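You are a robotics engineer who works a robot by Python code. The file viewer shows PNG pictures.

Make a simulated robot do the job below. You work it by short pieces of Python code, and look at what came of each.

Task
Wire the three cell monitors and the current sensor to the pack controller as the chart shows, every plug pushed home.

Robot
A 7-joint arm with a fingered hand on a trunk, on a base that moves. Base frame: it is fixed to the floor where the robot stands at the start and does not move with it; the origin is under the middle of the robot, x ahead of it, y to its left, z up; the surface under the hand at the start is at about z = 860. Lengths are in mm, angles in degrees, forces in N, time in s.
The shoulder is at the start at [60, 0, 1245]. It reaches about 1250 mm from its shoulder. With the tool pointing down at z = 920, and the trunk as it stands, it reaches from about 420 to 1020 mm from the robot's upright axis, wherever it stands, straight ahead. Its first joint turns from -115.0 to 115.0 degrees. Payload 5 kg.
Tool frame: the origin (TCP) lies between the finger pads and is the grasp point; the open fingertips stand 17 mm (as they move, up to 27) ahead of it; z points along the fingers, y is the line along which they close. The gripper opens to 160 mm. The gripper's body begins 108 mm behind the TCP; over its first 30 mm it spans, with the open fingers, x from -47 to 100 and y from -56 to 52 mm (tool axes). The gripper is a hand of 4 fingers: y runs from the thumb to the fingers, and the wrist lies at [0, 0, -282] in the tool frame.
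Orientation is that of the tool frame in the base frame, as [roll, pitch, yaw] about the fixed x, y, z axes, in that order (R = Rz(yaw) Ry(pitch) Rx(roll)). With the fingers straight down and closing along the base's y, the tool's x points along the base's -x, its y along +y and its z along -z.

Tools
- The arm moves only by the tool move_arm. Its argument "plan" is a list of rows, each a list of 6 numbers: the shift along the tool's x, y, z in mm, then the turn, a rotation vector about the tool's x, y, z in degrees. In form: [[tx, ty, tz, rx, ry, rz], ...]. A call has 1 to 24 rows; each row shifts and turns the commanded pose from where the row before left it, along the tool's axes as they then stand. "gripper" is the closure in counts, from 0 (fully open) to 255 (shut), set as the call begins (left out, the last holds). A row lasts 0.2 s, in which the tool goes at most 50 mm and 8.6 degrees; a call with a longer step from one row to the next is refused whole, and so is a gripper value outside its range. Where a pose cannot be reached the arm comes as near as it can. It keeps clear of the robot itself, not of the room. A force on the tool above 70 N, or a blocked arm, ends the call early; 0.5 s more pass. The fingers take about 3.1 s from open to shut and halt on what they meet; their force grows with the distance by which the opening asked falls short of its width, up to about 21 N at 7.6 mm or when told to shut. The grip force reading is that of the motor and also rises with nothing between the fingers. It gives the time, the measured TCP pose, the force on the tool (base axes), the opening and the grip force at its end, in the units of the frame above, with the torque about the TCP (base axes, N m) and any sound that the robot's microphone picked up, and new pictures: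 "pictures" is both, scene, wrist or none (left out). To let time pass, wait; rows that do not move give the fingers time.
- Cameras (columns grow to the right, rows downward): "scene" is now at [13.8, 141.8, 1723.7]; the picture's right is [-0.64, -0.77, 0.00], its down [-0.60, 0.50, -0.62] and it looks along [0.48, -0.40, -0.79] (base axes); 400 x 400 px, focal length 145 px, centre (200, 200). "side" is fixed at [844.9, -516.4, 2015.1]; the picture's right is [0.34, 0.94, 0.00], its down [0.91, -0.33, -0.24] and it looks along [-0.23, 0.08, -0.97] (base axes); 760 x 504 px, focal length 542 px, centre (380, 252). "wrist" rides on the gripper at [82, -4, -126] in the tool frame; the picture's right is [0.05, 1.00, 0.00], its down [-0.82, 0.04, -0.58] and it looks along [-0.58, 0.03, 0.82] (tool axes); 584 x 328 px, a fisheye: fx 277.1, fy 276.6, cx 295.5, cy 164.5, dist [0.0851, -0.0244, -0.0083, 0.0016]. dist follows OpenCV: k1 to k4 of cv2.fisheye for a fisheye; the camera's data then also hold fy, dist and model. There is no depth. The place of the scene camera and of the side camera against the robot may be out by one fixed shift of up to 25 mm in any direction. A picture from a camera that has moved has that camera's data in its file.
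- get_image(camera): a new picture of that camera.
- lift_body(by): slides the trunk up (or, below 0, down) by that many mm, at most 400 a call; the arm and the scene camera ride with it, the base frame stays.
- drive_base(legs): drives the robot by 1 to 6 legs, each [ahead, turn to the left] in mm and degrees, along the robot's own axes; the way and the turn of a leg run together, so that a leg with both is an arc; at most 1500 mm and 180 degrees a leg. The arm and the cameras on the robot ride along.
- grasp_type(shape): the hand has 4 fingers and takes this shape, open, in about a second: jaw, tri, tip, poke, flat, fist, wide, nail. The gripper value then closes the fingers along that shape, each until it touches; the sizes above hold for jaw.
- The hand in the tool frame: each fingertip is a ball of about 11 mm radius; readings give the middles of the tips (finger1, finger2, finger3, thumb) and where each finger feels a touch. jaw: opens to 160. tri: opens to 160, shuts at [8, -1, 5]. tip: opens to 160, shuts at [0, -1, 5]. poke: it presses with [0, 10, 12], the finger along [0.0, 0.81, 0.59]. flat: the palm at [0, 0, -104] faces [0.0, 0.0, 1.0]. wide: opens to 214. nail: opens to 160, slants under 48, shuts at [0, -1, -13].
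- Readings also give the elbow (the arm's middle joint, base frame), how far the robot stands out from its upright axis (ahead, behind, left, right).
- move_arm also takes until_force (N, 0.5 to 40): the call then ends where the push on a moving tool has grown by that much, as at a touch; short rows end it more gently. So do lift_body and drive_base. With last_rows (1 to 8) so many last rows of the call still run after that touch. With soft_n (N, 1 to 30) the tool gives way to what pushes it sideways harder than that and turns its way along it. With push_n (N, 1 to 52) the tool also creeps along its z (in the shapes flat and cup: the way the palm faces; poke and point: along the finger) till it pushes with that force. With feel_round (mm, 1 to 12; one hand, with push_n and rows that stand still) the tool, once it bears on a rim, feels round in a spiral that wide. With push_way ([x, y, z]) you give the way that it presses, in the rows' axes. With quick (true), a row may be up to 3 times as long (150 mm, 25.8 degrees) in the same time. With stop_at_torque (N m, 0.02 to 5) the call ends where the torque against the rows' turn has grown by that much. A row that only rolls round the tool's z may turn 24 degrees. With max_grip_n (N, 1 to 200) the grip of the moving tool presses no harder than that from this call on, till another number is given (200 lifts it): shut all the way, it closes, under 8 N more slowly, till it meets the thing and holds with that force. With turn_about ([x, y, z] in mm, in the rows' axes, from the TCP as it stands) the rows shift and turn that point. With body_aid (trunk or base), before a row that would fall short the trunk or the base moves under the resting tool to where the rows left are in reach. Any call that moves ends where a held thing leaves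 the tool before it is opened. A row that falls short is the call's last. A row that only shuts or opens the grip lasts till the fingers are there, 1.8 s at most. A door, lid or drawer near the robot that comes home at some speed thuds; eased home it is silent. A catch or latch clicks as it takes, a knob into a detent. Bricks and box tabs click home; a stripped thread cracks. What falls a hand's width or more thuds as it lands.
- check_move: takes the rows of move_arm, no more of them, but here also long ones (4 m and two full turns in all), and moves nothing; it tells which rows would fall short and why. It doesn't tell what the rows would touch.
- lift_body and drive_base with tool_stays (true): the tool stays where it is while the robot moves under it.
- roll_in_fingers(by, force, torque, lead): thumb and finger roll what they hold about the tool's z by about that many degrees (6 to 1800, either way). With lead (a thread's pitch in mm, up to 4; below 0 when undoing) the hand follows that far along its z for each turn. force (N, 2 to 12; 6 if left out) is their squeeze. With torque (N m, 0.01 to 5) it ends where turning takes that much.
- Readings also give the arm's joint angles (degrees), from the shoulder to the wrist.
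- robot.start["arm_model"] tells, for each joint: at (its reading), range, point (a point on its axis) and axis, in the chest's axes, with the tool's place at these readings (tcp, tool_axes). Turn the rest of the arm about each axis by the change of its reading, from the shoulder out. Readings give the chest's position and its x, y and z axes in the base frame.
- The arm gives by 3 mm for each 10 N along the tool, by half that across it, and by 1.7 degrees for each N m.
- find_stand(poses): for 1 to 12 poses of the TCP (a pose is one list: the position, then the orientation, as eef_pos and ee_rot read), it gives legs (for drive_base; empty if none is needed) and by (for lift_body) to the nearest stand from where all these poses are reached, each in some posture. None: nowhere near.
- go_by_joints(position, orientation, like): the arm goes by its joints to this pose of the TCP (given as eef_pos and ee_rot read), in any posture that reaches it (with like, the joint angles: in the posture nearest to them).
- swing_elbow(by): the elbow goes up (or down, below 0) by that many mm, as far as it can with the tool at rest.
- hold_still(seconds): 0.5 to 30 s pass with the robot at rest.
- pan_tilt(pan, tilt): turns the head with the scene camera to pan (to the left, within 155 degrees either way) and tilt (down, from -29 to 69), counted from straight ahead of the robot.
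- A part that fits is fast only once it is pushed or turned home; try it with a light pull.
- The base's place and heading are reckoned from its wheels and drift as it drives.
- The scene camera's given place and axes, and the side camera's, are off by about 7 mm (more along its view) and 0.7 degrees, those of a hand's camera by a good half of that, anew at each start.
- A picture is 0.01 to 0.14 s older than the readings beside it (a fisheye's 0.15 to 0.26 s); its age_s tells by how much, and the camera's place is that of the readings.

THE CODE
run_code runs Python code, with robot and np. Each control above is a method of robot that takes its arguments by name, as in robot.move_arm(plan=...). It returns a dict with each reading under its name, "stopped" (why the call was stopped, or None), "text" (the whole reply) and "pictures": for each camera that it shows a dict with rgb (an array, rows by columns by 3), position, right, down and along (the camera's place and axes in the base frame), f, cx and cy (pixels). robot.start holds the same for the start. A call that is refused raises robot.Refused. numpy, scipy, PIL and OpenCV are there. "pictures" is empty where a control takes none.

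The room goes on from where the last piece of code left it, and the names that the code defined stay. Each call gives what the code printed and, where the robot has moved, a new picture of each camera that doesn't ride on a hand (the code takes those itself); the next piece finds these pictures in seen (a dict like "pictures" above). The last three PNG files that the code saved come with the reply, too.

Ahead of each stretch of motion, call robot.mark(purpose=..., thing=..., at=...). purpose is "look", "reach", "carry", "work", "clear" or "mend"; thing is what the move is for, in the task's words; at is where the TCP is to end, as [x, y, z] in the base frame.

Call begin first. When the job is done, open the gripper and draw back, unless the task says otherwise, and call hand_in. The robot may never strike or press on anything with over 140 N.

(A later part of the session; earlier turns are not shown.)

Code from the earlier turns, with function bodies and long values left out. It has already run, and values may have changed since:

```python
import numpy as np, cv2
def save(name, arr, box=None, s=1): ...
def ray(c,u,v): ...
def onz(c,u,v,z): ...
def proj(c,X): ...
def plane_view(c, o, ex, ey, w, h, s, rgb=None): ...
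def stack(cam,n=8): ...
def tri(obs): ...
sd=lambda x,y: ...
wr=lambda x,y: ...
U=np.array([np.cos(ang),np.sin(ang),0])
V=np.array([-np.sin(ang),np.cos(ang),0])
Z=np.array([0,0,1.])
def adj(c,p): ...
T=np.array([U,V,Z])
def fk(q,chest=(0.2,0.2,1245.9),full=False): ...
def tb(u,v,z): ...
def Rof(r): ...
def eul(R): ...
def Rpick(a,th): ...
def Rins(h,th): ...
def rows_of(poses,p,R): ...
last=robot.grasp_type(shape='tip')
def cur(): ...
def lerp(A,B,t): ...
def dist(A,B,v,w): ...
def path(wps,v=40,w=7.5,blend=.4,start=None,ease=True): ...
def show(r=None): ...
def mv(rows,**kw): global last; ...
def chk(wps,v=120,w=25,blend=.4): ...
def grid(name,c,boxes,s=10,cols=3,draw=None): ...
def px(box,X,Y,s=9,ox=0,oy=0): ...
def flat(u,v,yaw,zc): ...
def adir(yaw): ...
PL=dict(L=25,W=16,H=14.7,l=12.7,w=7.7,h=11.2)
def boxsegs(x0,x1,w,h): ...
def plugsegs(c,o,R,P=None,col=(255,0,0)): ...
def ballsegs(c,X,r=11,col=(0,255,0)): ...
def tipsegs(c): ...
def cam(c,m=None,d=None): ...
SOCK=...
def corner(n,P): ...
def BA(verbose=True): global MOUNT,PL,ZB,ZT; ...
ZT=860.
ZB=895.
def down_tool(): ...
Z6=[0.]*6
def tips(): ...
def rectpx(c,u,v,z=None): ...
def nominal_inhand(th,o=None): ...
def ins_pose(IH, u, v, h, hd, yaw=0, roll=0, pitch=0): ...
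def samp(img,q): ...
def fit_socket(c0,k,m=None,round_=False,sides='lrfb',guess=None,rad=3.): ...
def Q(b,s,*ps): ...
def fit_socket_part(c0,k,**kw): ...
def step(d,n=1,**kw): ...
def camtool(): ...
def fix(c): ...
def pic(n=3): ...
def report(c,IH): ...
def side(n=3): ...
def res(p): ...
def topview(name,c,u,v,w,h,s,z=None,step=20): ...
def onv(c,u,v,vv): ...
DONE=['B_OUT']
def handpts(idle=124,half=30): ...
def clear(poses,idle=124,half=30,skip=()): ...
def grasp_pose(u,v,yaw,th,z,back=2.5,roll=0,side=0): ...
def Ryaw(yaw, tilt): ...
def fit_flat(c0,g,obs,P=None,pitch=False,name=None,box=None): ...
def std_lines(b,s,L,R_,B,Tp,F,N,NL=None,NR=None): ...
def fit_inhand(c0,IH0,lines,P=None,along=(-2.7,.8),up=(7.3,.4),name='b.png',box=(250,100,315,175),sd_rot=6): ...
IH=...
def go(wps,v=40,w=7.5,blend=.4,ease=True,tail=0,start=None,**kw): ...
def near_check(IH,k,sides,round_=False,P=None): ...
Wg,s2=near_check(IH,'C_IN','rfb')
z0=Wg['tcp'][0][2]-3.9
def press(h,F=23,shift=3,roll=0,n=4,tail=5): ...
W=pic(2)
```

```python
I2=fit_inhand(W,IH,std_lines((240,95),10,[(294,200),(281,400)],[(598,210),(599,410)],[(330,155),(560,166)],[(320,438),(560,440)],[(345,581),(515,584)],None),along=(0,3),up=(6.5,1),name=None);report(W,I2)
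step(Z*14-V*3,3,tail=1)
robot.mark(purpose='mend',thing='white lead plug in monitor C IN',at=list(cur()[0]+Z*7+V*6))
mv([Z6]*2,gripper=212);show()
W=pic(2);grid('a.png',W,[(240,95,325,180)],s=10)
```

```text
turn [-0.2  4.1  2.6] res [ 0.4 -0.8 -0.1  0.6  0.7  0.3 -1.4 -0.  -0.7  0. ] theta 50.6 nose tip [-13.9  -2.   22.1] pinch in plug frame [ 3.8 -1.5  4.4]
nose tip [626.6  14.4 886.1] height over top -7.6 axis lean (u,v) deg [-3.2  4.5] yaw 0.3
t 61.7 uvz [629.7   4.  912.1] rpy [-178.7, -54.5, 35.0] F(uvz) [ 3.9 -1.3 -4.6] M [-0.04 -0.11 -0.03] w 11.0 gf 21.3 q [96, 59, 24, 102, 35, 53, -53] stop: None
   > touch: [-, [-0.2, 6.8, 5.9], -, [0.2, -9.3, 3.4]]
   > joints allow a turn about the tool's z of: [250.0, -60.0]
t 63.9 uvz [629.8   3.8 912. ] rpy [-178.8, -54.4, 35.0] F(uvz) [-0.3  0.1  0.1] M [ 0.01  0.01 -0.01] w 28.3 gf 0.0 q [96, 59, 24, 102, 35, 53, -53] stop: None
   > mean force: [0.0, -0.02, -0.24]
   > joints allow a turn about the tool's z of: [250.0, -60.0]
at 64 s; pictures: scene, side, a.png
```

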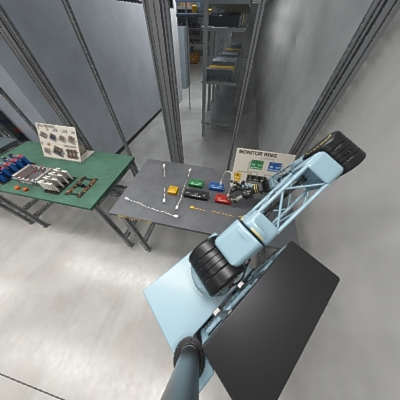

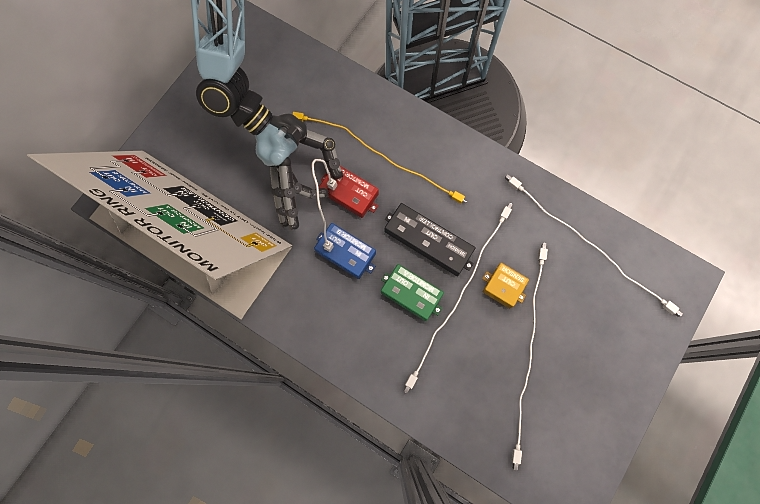

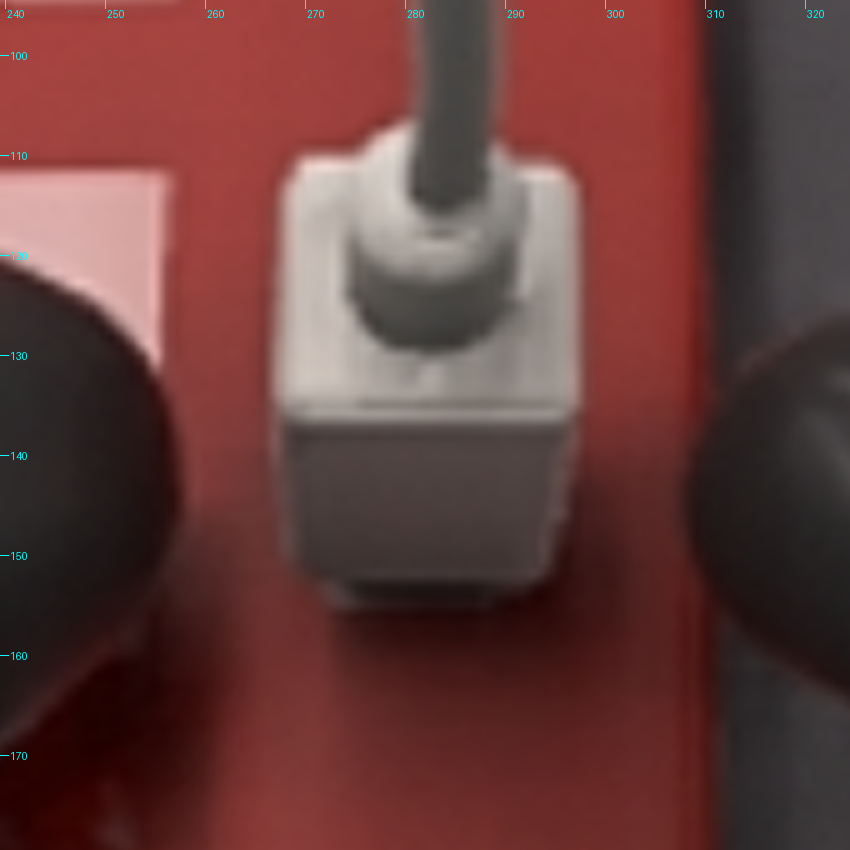

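```python
def regrip_pose(u,v,hd,th=55,h=24):
    R=Rins(hd,th);return tb(u,v,ZB+h)-R@np.array([0,-2.,5.5]),R
go([regrip_pose(627.3,14.3,V)],v=6,w=3,start=W['tcp'])
mv([Z6]*3,gripper=255);show();tips()
robot.mark(purpose='work',thing='white lead plug into monitor C IN',at=list(cur()[0]-Z*5))
z0=cur()[0][2]+7.6
W=pic(2);grid('a.png',W,[(240,95,325,180)],s=10)
press(V,F=26,shift=2,n=3,tail=5)
W=pic(2);grid('b.png',W,[(240,95,325,180)],s=10)
```

```text
t 64.9 uvz [629.6  10.  922. ] rpy [-179.4, -54.9, 37.1] F(uvz) [-0.3 -0.2 -0.1] M [ 0.02 -0.03  0.  ] w 28.1 gf 0.1 q [96, 59, 25, 102, 34, 54, -53] stop: None
   > joints allow a turn about the tool's z of: [250.0, -60.0]
t 66.8 uvz [629.7  10.7 922.2] rpy [-179.4, -54.9, 37.0] F(uvz) [-0.8  0.6 -0.5] M [-0.02 -0.03 -0.01] w 13.8 gf 21.2 q [96, 59, 25, 102, 34, 54, -53] stop: None
   > mean force: [0.02, 0.19, -0.08]
   > touch: [-, [0.5, 7.2, 4.9], -, [-0.4, -8.7, 3.0]]
   > joints allow a turn about the tool's z of: [250.0, -60.0]
tips tool [[30.2, 103.7, -1.6], [0.5, 16.1, 4.3], [-30.0, 103.8, 0.4], [0.5, -15.8, 2.9]] heights [87.6, 60.4, 37.2, 61.4]
touch [None, [0.5, 7.2, 4.9], None, [-0.4, -8.7, 3.0]]
t 68.5 uvz [628.8  12.1 916.2] rpy [-179.6, -55.5, 37.3] F(uvz) [-4.3 -1.3 24.9] M [ 0.03  0.01 -0.02] w 14.6 gf 20.5 q [96, 60, 25, 102, 34, 54, -53] stop: None
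   > mean force: [-3.25, 2.48, 22.86]
   > touch: [-, [0.0, 7.9, 5.6], -, [0.3, -8.0, 2.6]]
   > joints allow a turn about the tool's z of: [250.0, -60.0]
   > heard: snap
tips tool [[29.7, 94.8, 4.1], [0.5, 15.1, 5.8], [-29.6, 95.1, 5.1], [0.5, -15.8, 2.9]] heights [78.4, 53.7, 28.9, 55.4]
touch [None, [0.0, 7.9, 5.6], None, [0.3, -8.0, 2.6]]
depth 13.6
at 69 s; pictures: scene, side, a.png, b.png
```

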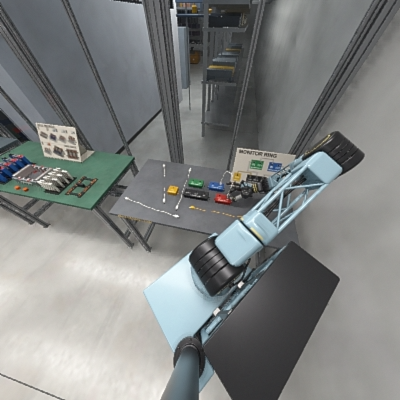

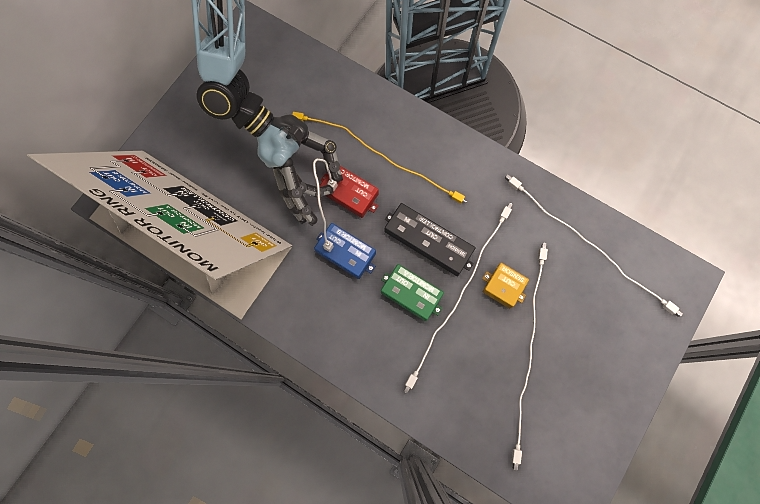

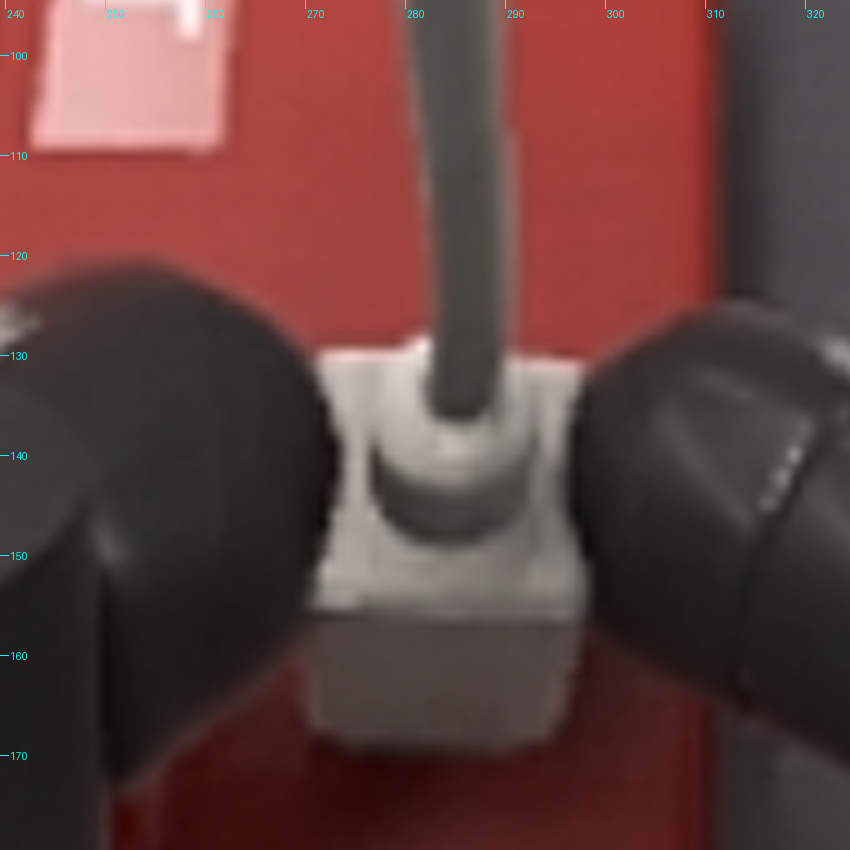

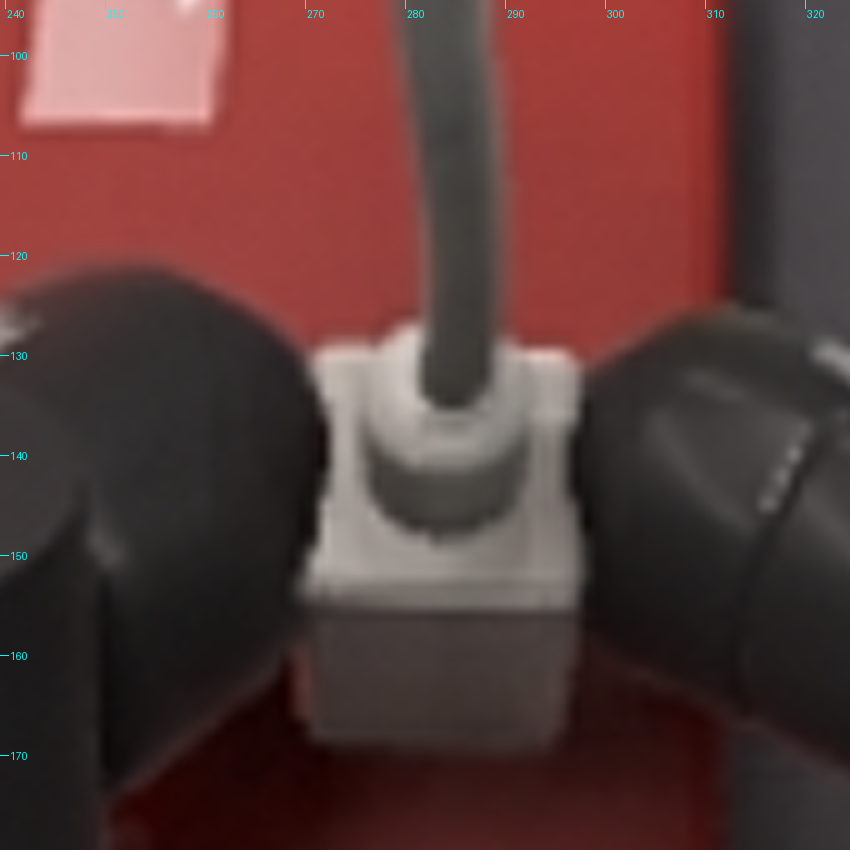

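```python
def pulltest(h,F,shift=2):
    za=cur()[0][2];step(Z*(F*.42+2.5)-h*shift,4,tail=2);print('rose',round(cur()[0][2]-za,1))
pulltest(V,25)
DONE.append('C_IN')
S1=side();topview('a.png',S1,630,330,900,620,1.6,step=50)
```

```text
t 69.8 uvz [629.5  10.9 919.1] rpy [-179.5, -55.3, 37.2] F(uvz) [-2.8  0.4 -2.9] M [-0.03  0.03  0.01] w 14.1 gf 21.4 q [96, 59, 25, 102, 34, 54, -53] stop: None
   > mean force: [-0.31, 1.56, -2.25]
   > touch: [-, [-0.2, 8.4, 4.9], -, [0.3, -8.6, 4.4]]
   > joints allow a turn about the tool's z of: [250.0, -60.0]
rose 2.9
at 70 s; pictures: scene, side, a.png
```

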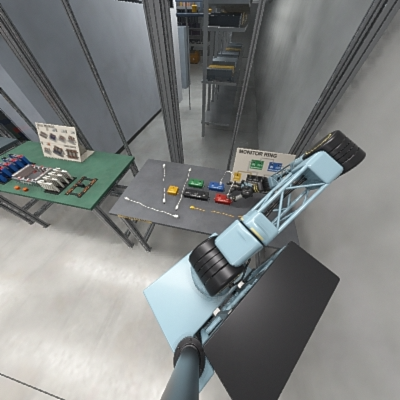

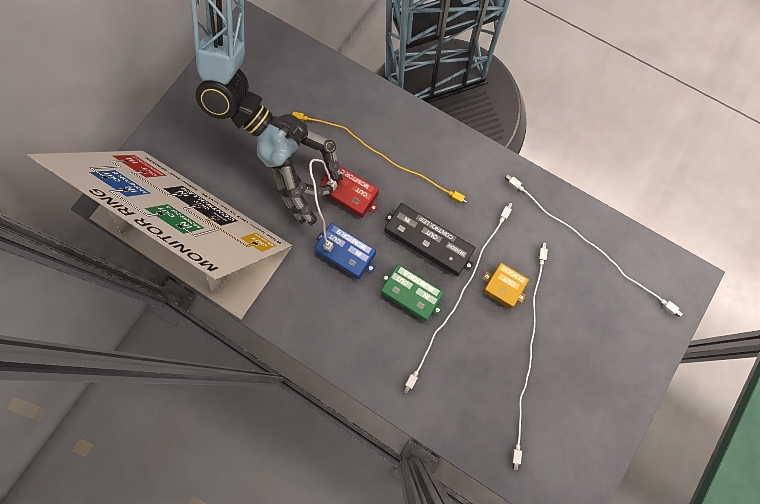

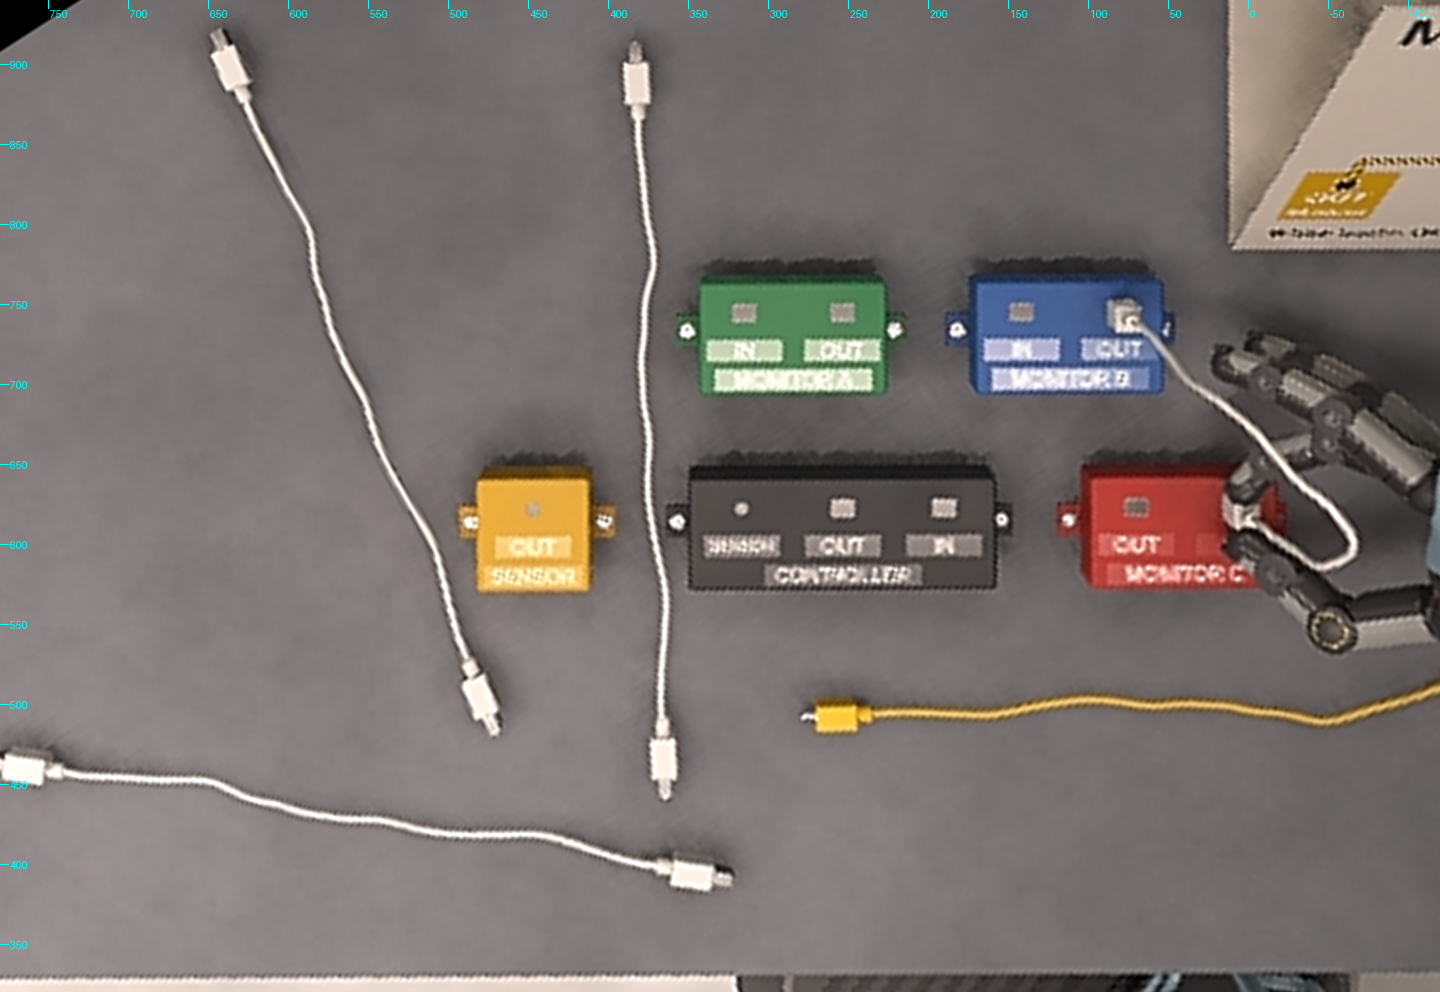

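```python
p,R=cur()
robot.mark(purpose='clear',thing='white lead plug in monitor C IN',at=list(p-V*85+Z*45))
mv([Z6]*2,gripper=205)
go([(p-V*60+Z*25-U*10,R)],v=25)
W=pic(2);grid('b.png',W,[(230,30,340,150)],s=7);save('a.png',W['rgb'],None,2)
```

```text
t 73.0 uvz [620.1 -48.3 944.6] rpy [-179.6, -55.4, 37.3] F(uvz) [-0.1  0.2  0.3] M [ 0.01 -0.01  0.02] w 32.2 gf 0.0 q [99, 57, 23, 100, 32, 60, -53] stop: None
   > joints allow a turn about the tool's z of: [250.0, -40.0]
at 73 s; pictures: scene, side, b.png, a.png
```

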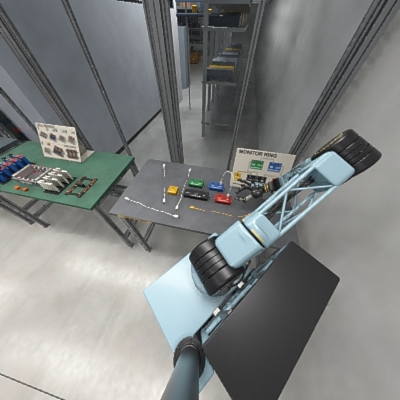

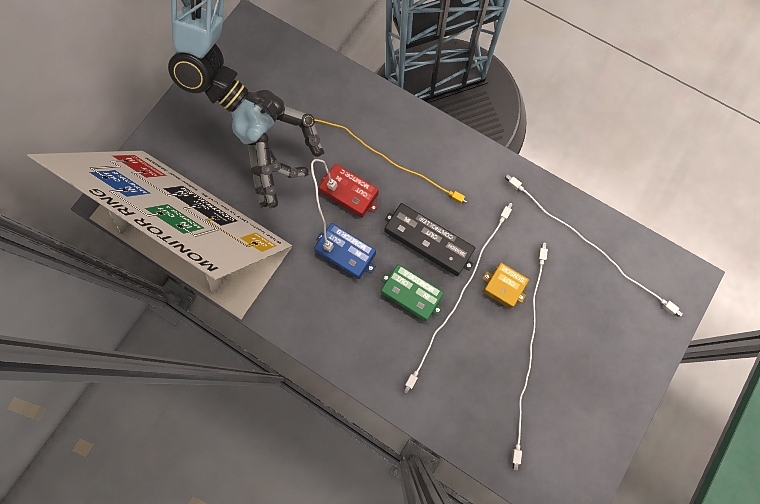

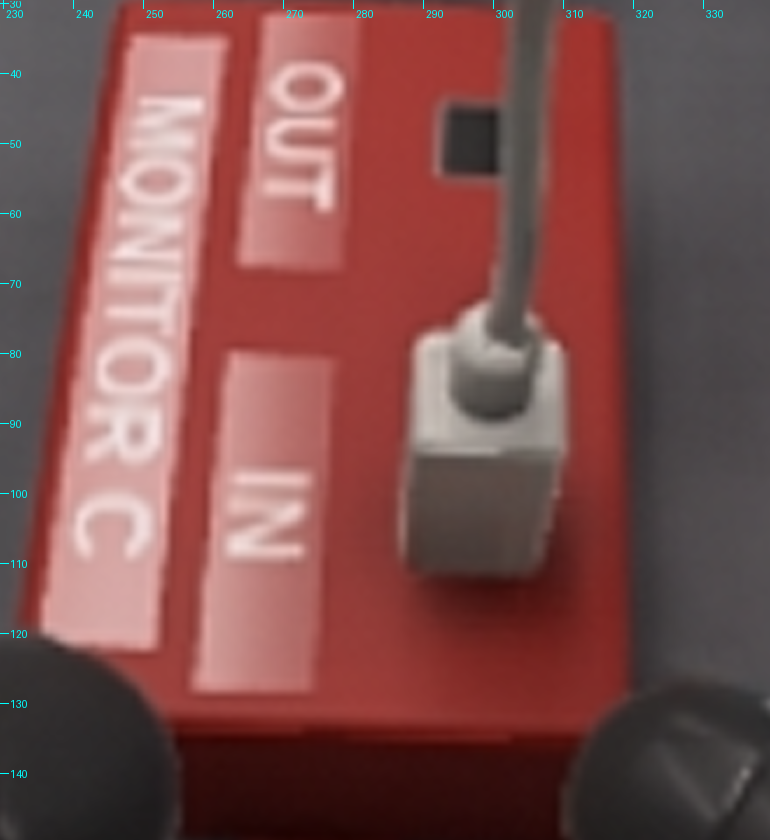

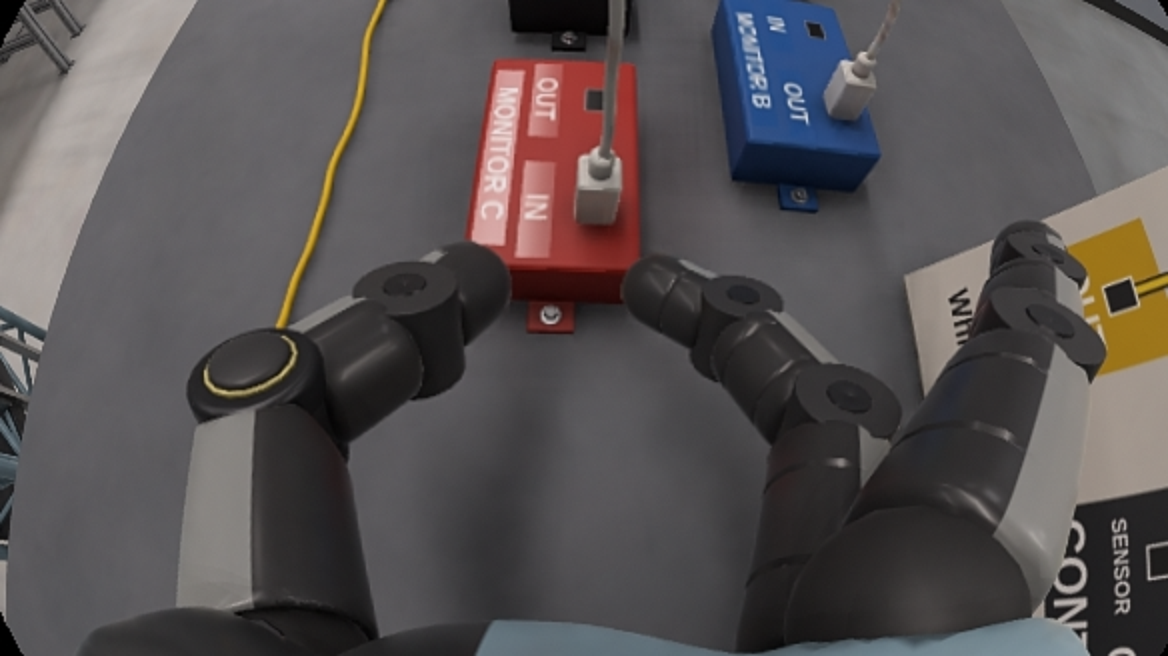

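```python
def seated(c0,k,hd,name=None,P=None):
    P=P or PL;c=cam(c0);a=-Z;n=-hd;return plugsegs(c,tb(*SOCK[k],ZB+P['L']/2),np.array([a,np.cross(n,a),n]).T,P)
grid('b.png',W,[(275,65,325,120),(400,15,450,70)],s=11,draw=seated(W,'C_IN',V)+seated(W,'B_OUT',V))
G=(889,382,0)
robot.mark(purpose='reach',thing='white lead plug for monitor B IN',at=list(grasp_pose(*G,60,875)[0]))
wp=[(tb(570,-85,1060),Ryaw(95,42)),(tb(600,40,1165),Ryaw(120,20)),(tb(760,260,1110),Ryaw(165,0)),grasp_pose(*G,72,960)]
chk(wp+[grasp_pose(*G,60,875)],v=60,w=12);clear(path(wp))
go(wp,v=45,w=8,gripper=205)
W=pic(3);save('a.png',W['rgb'],None,2);topview('c.png',cam(W),G[0],G[1],80,80,10,z=ZT+14.7,step=10)
```

```text
15 rows: every row is in reach
clearance: {}
t 77.3 uvz [883.8 382.9 961.8] rpy [-179.5, 17.8, 127.6] F(uvz) [ 0.2 -0.2 -0.1] M [ 0.    0.   -0.01] w 31.9 gf 0.0 q [38, 58, 17, 71, -34, 40, -44] stop: None
   > joints allow a turn about the tool's z of: [270.0, -140.0]
at 77 s; pictures: scene, side, b.png, a.png, c.png
```

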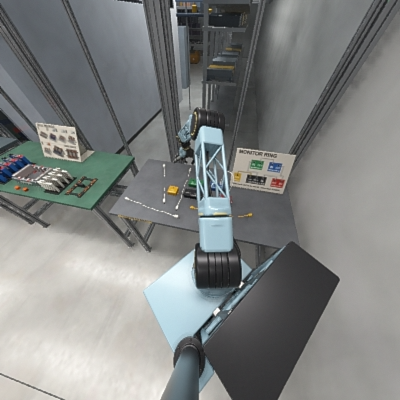

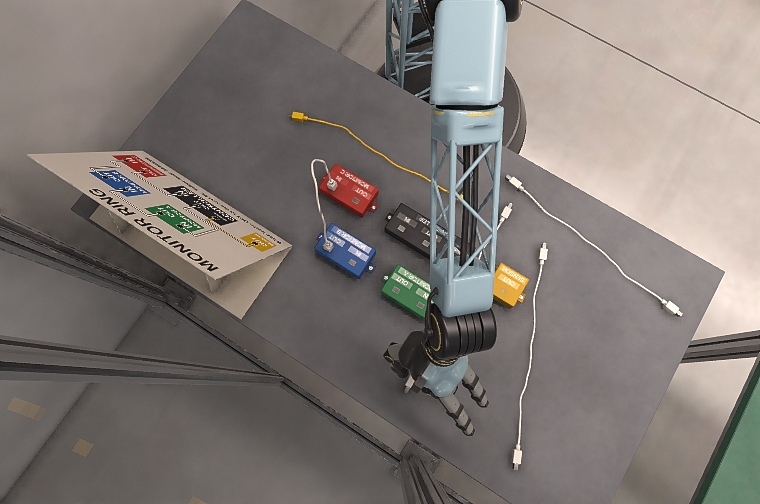

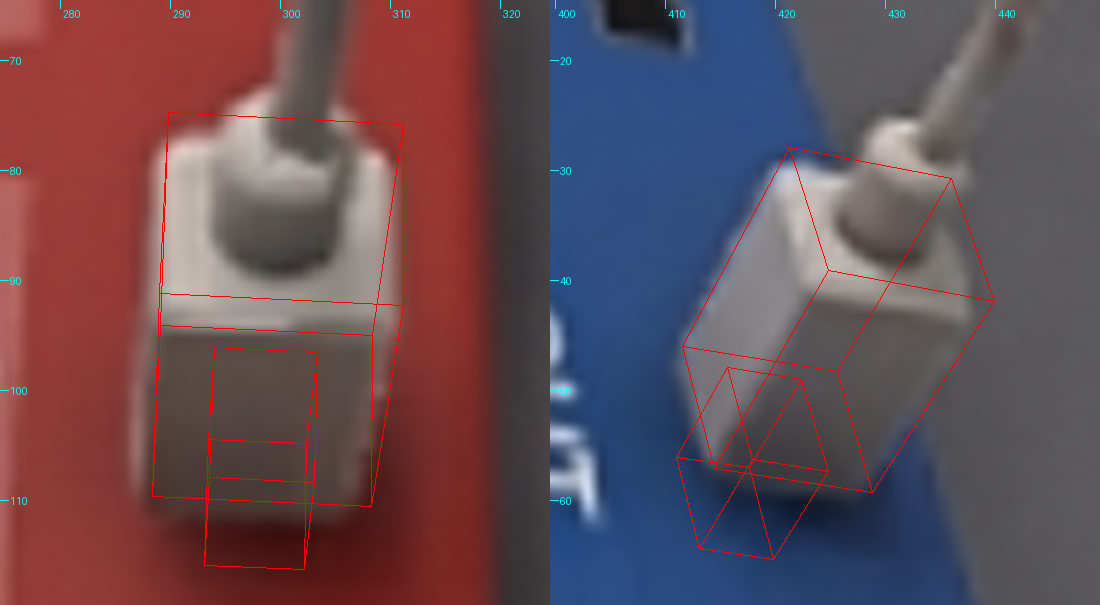

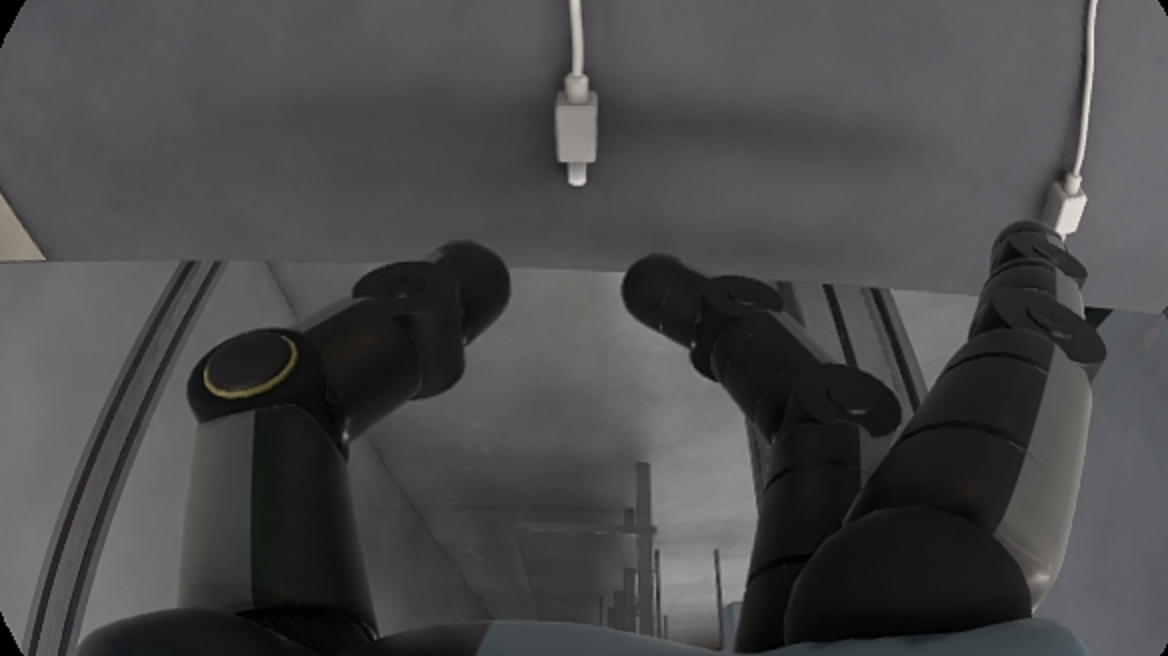

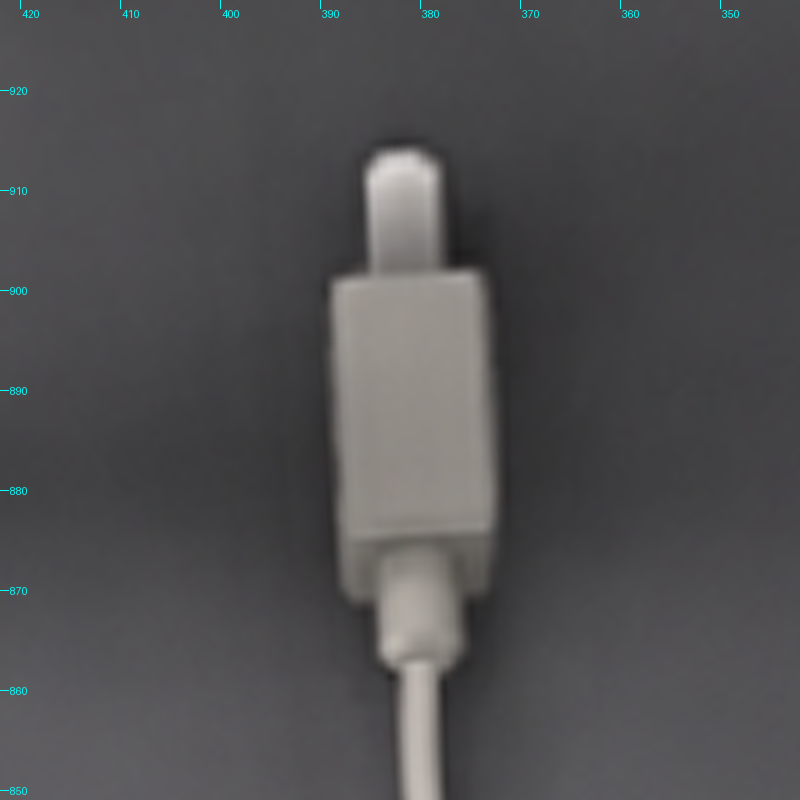

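```python
def descend(G,th=58,back=5.5,roll=.5,start=None,via=None):
    wp=(via or [grasp_pose(*G,th+2,900,back=back,roll=roll)])+[grasp_pose(*G,th,877,back=back,roll=roll)]
    go(wp,v=25,w=6,start=start)
    mv([Z6]*3,push_n=5,push_way=down_tool());show();tips()
    W=pic(2);grid('a.png',W,[(215,90,355,175)],s=7);return W
def shut():
    mv([Z6]*2,gripper=255,push_n=4,push_way=down_tool());show()
G=(888.7,380.7,1.9)
Wd=descend(G,start=W['tcp'])
```

```text
t 78.8 uvz [881.4 382.1 881.5] rpy [-179.6, 32.1, 129.6] F(uvz) [ 0.1 -0.3  0. ] M [0.03 0.03 0.  ] w 31.9 gf 0.1 q [23, 60, -6, 82, -45, 12, -22] stop: None
   > joints allow a turn about the tool's z of: [290.0, -170.0]
t 79.9 uvz [882.3 381.4 878.8] rpy [-179.3, 32.3, 129.7] F(uvz) [-0.8 -0.4  7. ] M [-0.22 -0.02 -0.02] w 31.5 gf 0.1 q [23, 60, -6, 82, -45, 12, -22] stop: None
   > mean force: [-0.76, 0.08, 3.12]
   > touch: [-, -, -, [7.6, -31.0, 18.7]]
   > joints allow a turn about the tool's z of: [290.0, -170.0]
tips tool [[30.2, 125.0, -15.9], [0.2, 26.7, 6.5], [-29.6, 125.5, -14.4], [-0.1, -28.3, 3.8]] heights [15.2, 13.3, 45.9, 16.3]
touch [None, None, None, [7.6, -31.0, 18.7]]
at 80 s; pictures: scene, side, a.png
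```

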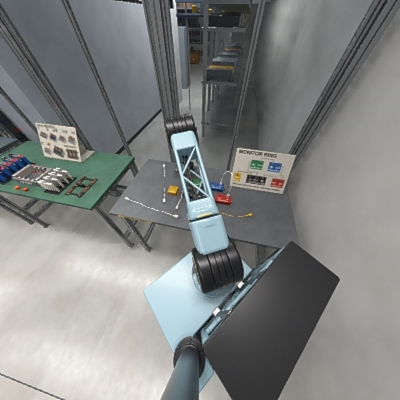

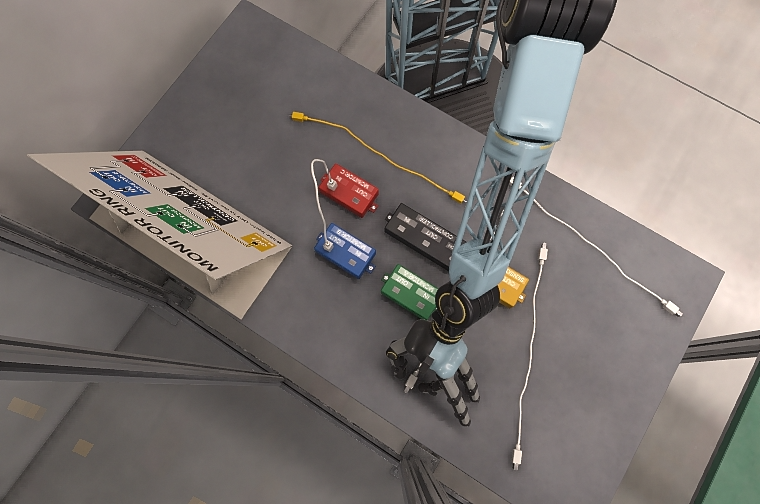

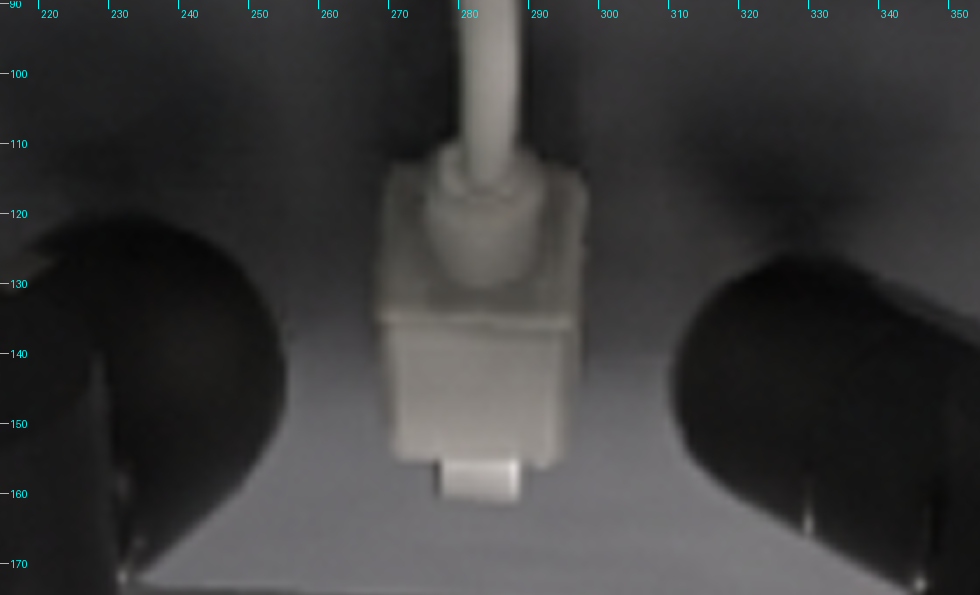

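```python
shut()
p,R=cur();IH=nominal_inhand(56);IH=(IH[0]+IH[1][:,0]*1.5,IH[1])
hv=ins_pose(IH,SOCK['B_IN'][0],SOCK['B_IN'][1]-4,24,-V)
robot.mark(purpose='carry',thing='white lead plug to monitor B IN',at=list(hv[0]))
wp=[(tb(850,365,950),Ryaw(-172,-20)),(tb(785,270,985),Ryaw(-130,15)),(tb(752,175,975),Ryaw(-95,48)),hv]
go([(p+Z*20-U*4,R)],v=10);tips()
if last['width']>9:
    chk(wp,v=60,w=12);clear(path(wp),94,19)
    go(wp,v=30,w=7.5,tail=1);tips()
Wf=pic(3);save('a.png',Wf['rgb'],None,2);grid('b.png',Wf,[(245,100,320,190)],s=11)
```

```text
t 81.8 uvz [881.9 383.1 880.4] rpy [179.7, 32.0, 129.2] F(uvz) [-0.7  3.3  3.5] M [0.47 0.18 0.06] w 12.4 gf 21.0 q [24, 60, -6, 82, -45, 12, -22] stop: None
   > mean force: [0.73, 0.58, 3.09]
   > touch: [[35.7, 112.2, 1.4], [0.4, 6.9, 5.0], -, [0.7, -9.1, 3.4]]
   > joints allow a turn about the tool's z of: [290.0, -170.0]
t 83.1 uvz [878.2 382.  897.8] rpy [180.0, 32.1, 129.4] F(uvz) [0.6 0.1 0.4] M [0.01 0.01 0.03] w 10.7 gf 9.7 q [24, 58, -5, 84, -45, 12, -22] stop: None
   > touch: [-, [0.5, 7.7, 5.7], -, [0.6, -9.1, 4.9]]
   > joints allow a turn about the tool's z of: [290.0, -170.0]
tips tool [[29.9, 103.1, 1.1], [-0.2, 15.1, 6.0], [-30.1, 93.4, 4.7], [-0.1, -19.1, 3.7]] heights [21.4, 33.2, 50.2, 35.1]
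touch [None, [0.5, 7.7, 5.7], None, [0.6, -9.1, 4.9]]
11 rows: every row is in reach
clearance: {'K': (18, 17, [-30.0, 94.0, 5.0]), 'B': (40, 17, [0.0, -23.0, 7.0]), 'table': (21, 0, [30.0, 94.0, 5.0])}
t 87.4 uvz [745.6 153.6 950.9] rpy [-180.0, -56.2, -142.4] F(uvz) [-1.3  0.3 -0.3] M [-0.01  0.03 -0.03] w 10.7 gf 9.8 q [38, 64, 18, 78, -63, 87, -120] stop: None
   > touch: [-, [0.3, 8.1, 6.5], -, [-0.1, -8.0, 5.1]]
   > joints allow a turn about the tool's z of: [360.0, -50.0]
tips tool [[29.7, 92.8, 4.6], [-0.2, 15.1, 6.0], [-29.7, 91.8, 5.2], [-0.3, -18.0, 3.7]] heights [113.4, 87.8, 63.7, 89.0]
touch [None, [0.3, 8.1, 6.5], None, [-0.1, -8.0, 5.1]]
at 88 s; pictures: scene, side, a.png, b.png
```

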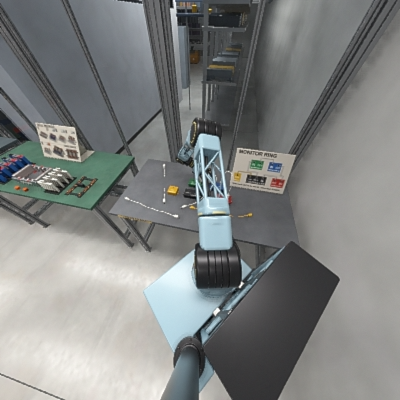

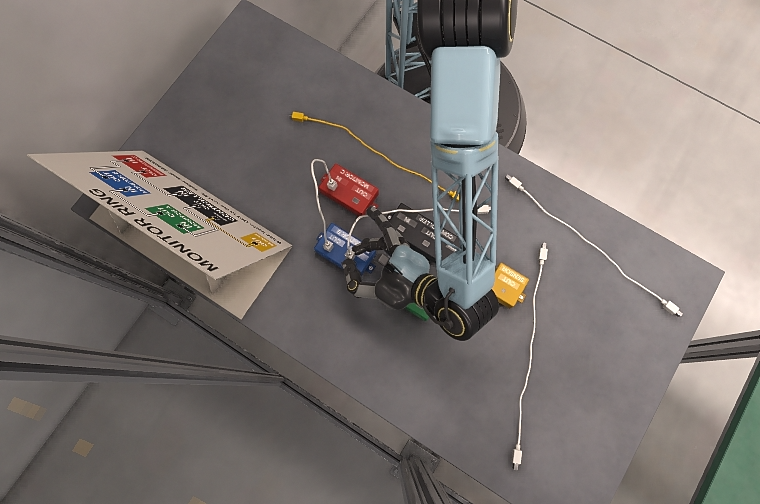

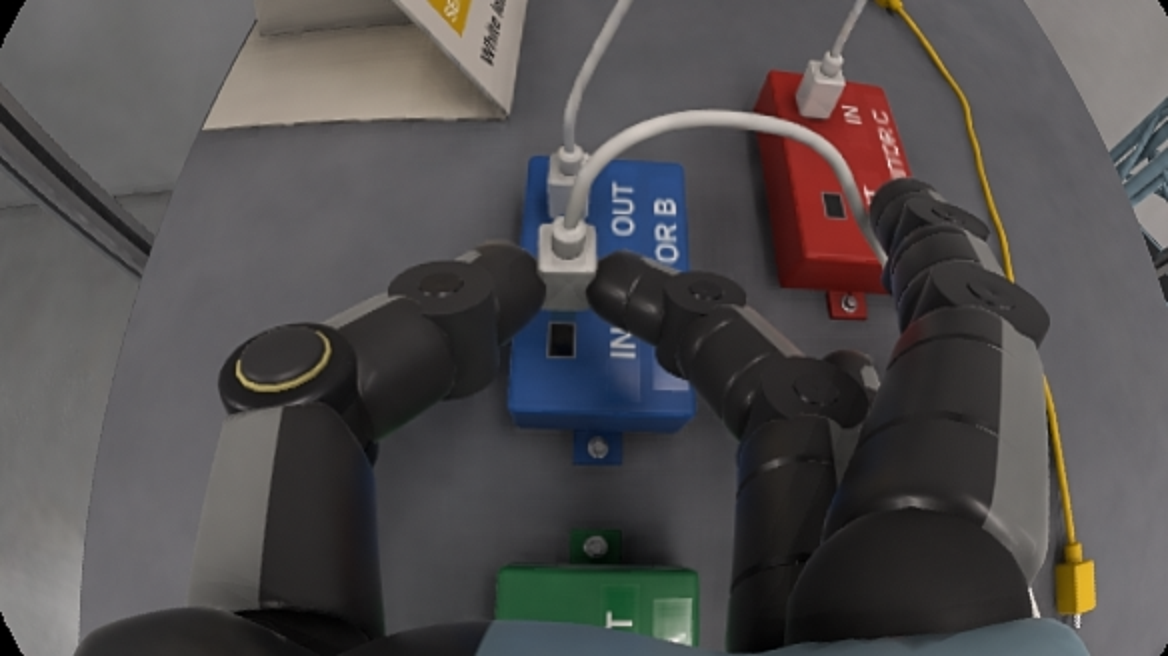

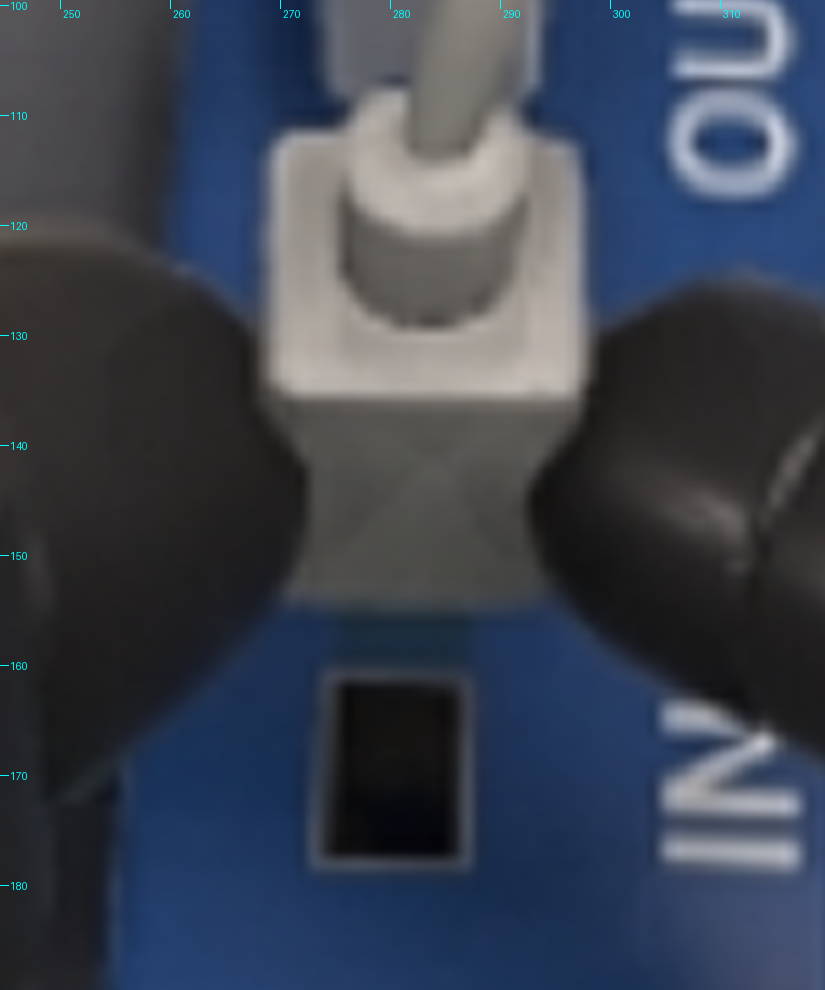

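```python
def enh(c0,box=(262,148,300,168),name='a.png',s=22):
    x0,y0,x1,y1=box;a=c0['rgb'].astype(float);r=a[y0:y1,x0:x1].reshape(-1,3);lo=np.percentile(r,5,axis=0);hi=np.percentile(r,85,axis=0)
    c=dict(c0);c['rgb']=np.clip((a-lo)/(hi-lo+1)*220+15,0,255).astype(np.uint8);grid(name,c,[box],s=s)
enh(Wf)
```

```text
at 88 s; pictures: a.png
```

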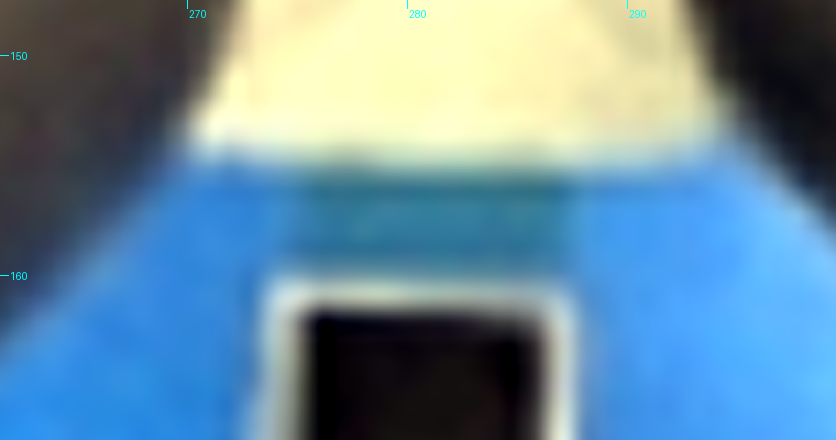

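```python
IH=fit_inhand(Wf,IH,std_lines((245,100),11,[(268,170),(264,370)],[(584,180),(588,380)],[(310,128),(555,137)],[(300,397),(560,400)],[(310,607),(520,610)],[(350,665),(455,667)],[(335,635)],[(471,638)]),along=(-4.3,.8),up=(7.6,.4),name='c.png')
report(Wf,IH);s=fit_socket(Wf,'B_IN')
P1=ins_pose(IH,*s[:2],3,-V,roll=-1,yaw=-0.0);p,R=P1
print('idle at home',(T@(p+R@np.array([-29.7,92,5.2]))-[0,0,ZB+15.6]).round(1),'thumb ball',(T@(p+R@np.array([0,-24,9.8]))-[0,0,ZB+15.6]).round(1))
go([P1],v=10,w=3,tail=1,start=Wf['tcp']);tips()
Wg,s2=near_check(IH,'B_IN','lfb')
```

```text
turn [-2.3 -1.7 -2. ] res [-0.4  0.3  0.1 -0.   0.6 -0.1 -0.1  0.4 -1.  -0.8  0.5  0.4 -0.9  0.9] theta 57.8 nose tip [-20.6  -2.1  27.1] pinch in plug frame [-3.8 -1.7  7.6]
nose tip [748.3 142.  918.8] height over top 25.1 axis lean (u,v) deg [1.9 1.6] yaw -2.4
B_IN [748.71 145.03] score 19.1
idle at home [655.7 172.2  -7.1] thumb ball [771.1 147.7  13.7]
t 89.0 uvz [746.4 158.3 930.7] rpy [178.2, -57.9, -143.4] F(uvz) [ 0.2 -0.   0.4] M [-0.02  0.01  0.04] w 10.2 gf 18.7 q [36, 68, 17, 74, -61, 90, -120] stop: None
   > touch: [-, [0.3, 6.9, 5.8], [-36.5, 103.0, 11.4], [0.3, -7.5, 5.0]]
   > joints allow a turn about the tool's z of: [350.0, -50.0]
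tips tool [[30.6, 93.2, 4.7], [-0.2, 15.1, 6.0], [-29.9, 94.3, 3.5], [-0.3, -18.0, 3.7]] heights [96.1, 68.0, 45.5, 68.6]
touch [None, [0.3, 6.9, 5.8], [-36.5, 103.0, 11.4], [0.3, -7.5, 5.0]]
nose tip [748.9 146.  898.6] height over top 4.9 axis lean (u,v) deg [ 1.  -0.2] yaw 0.1
B_IN [748.32 145.63] score 6.2
at 89 s; pictures: scene, side, c.png, a.png, b.png
```

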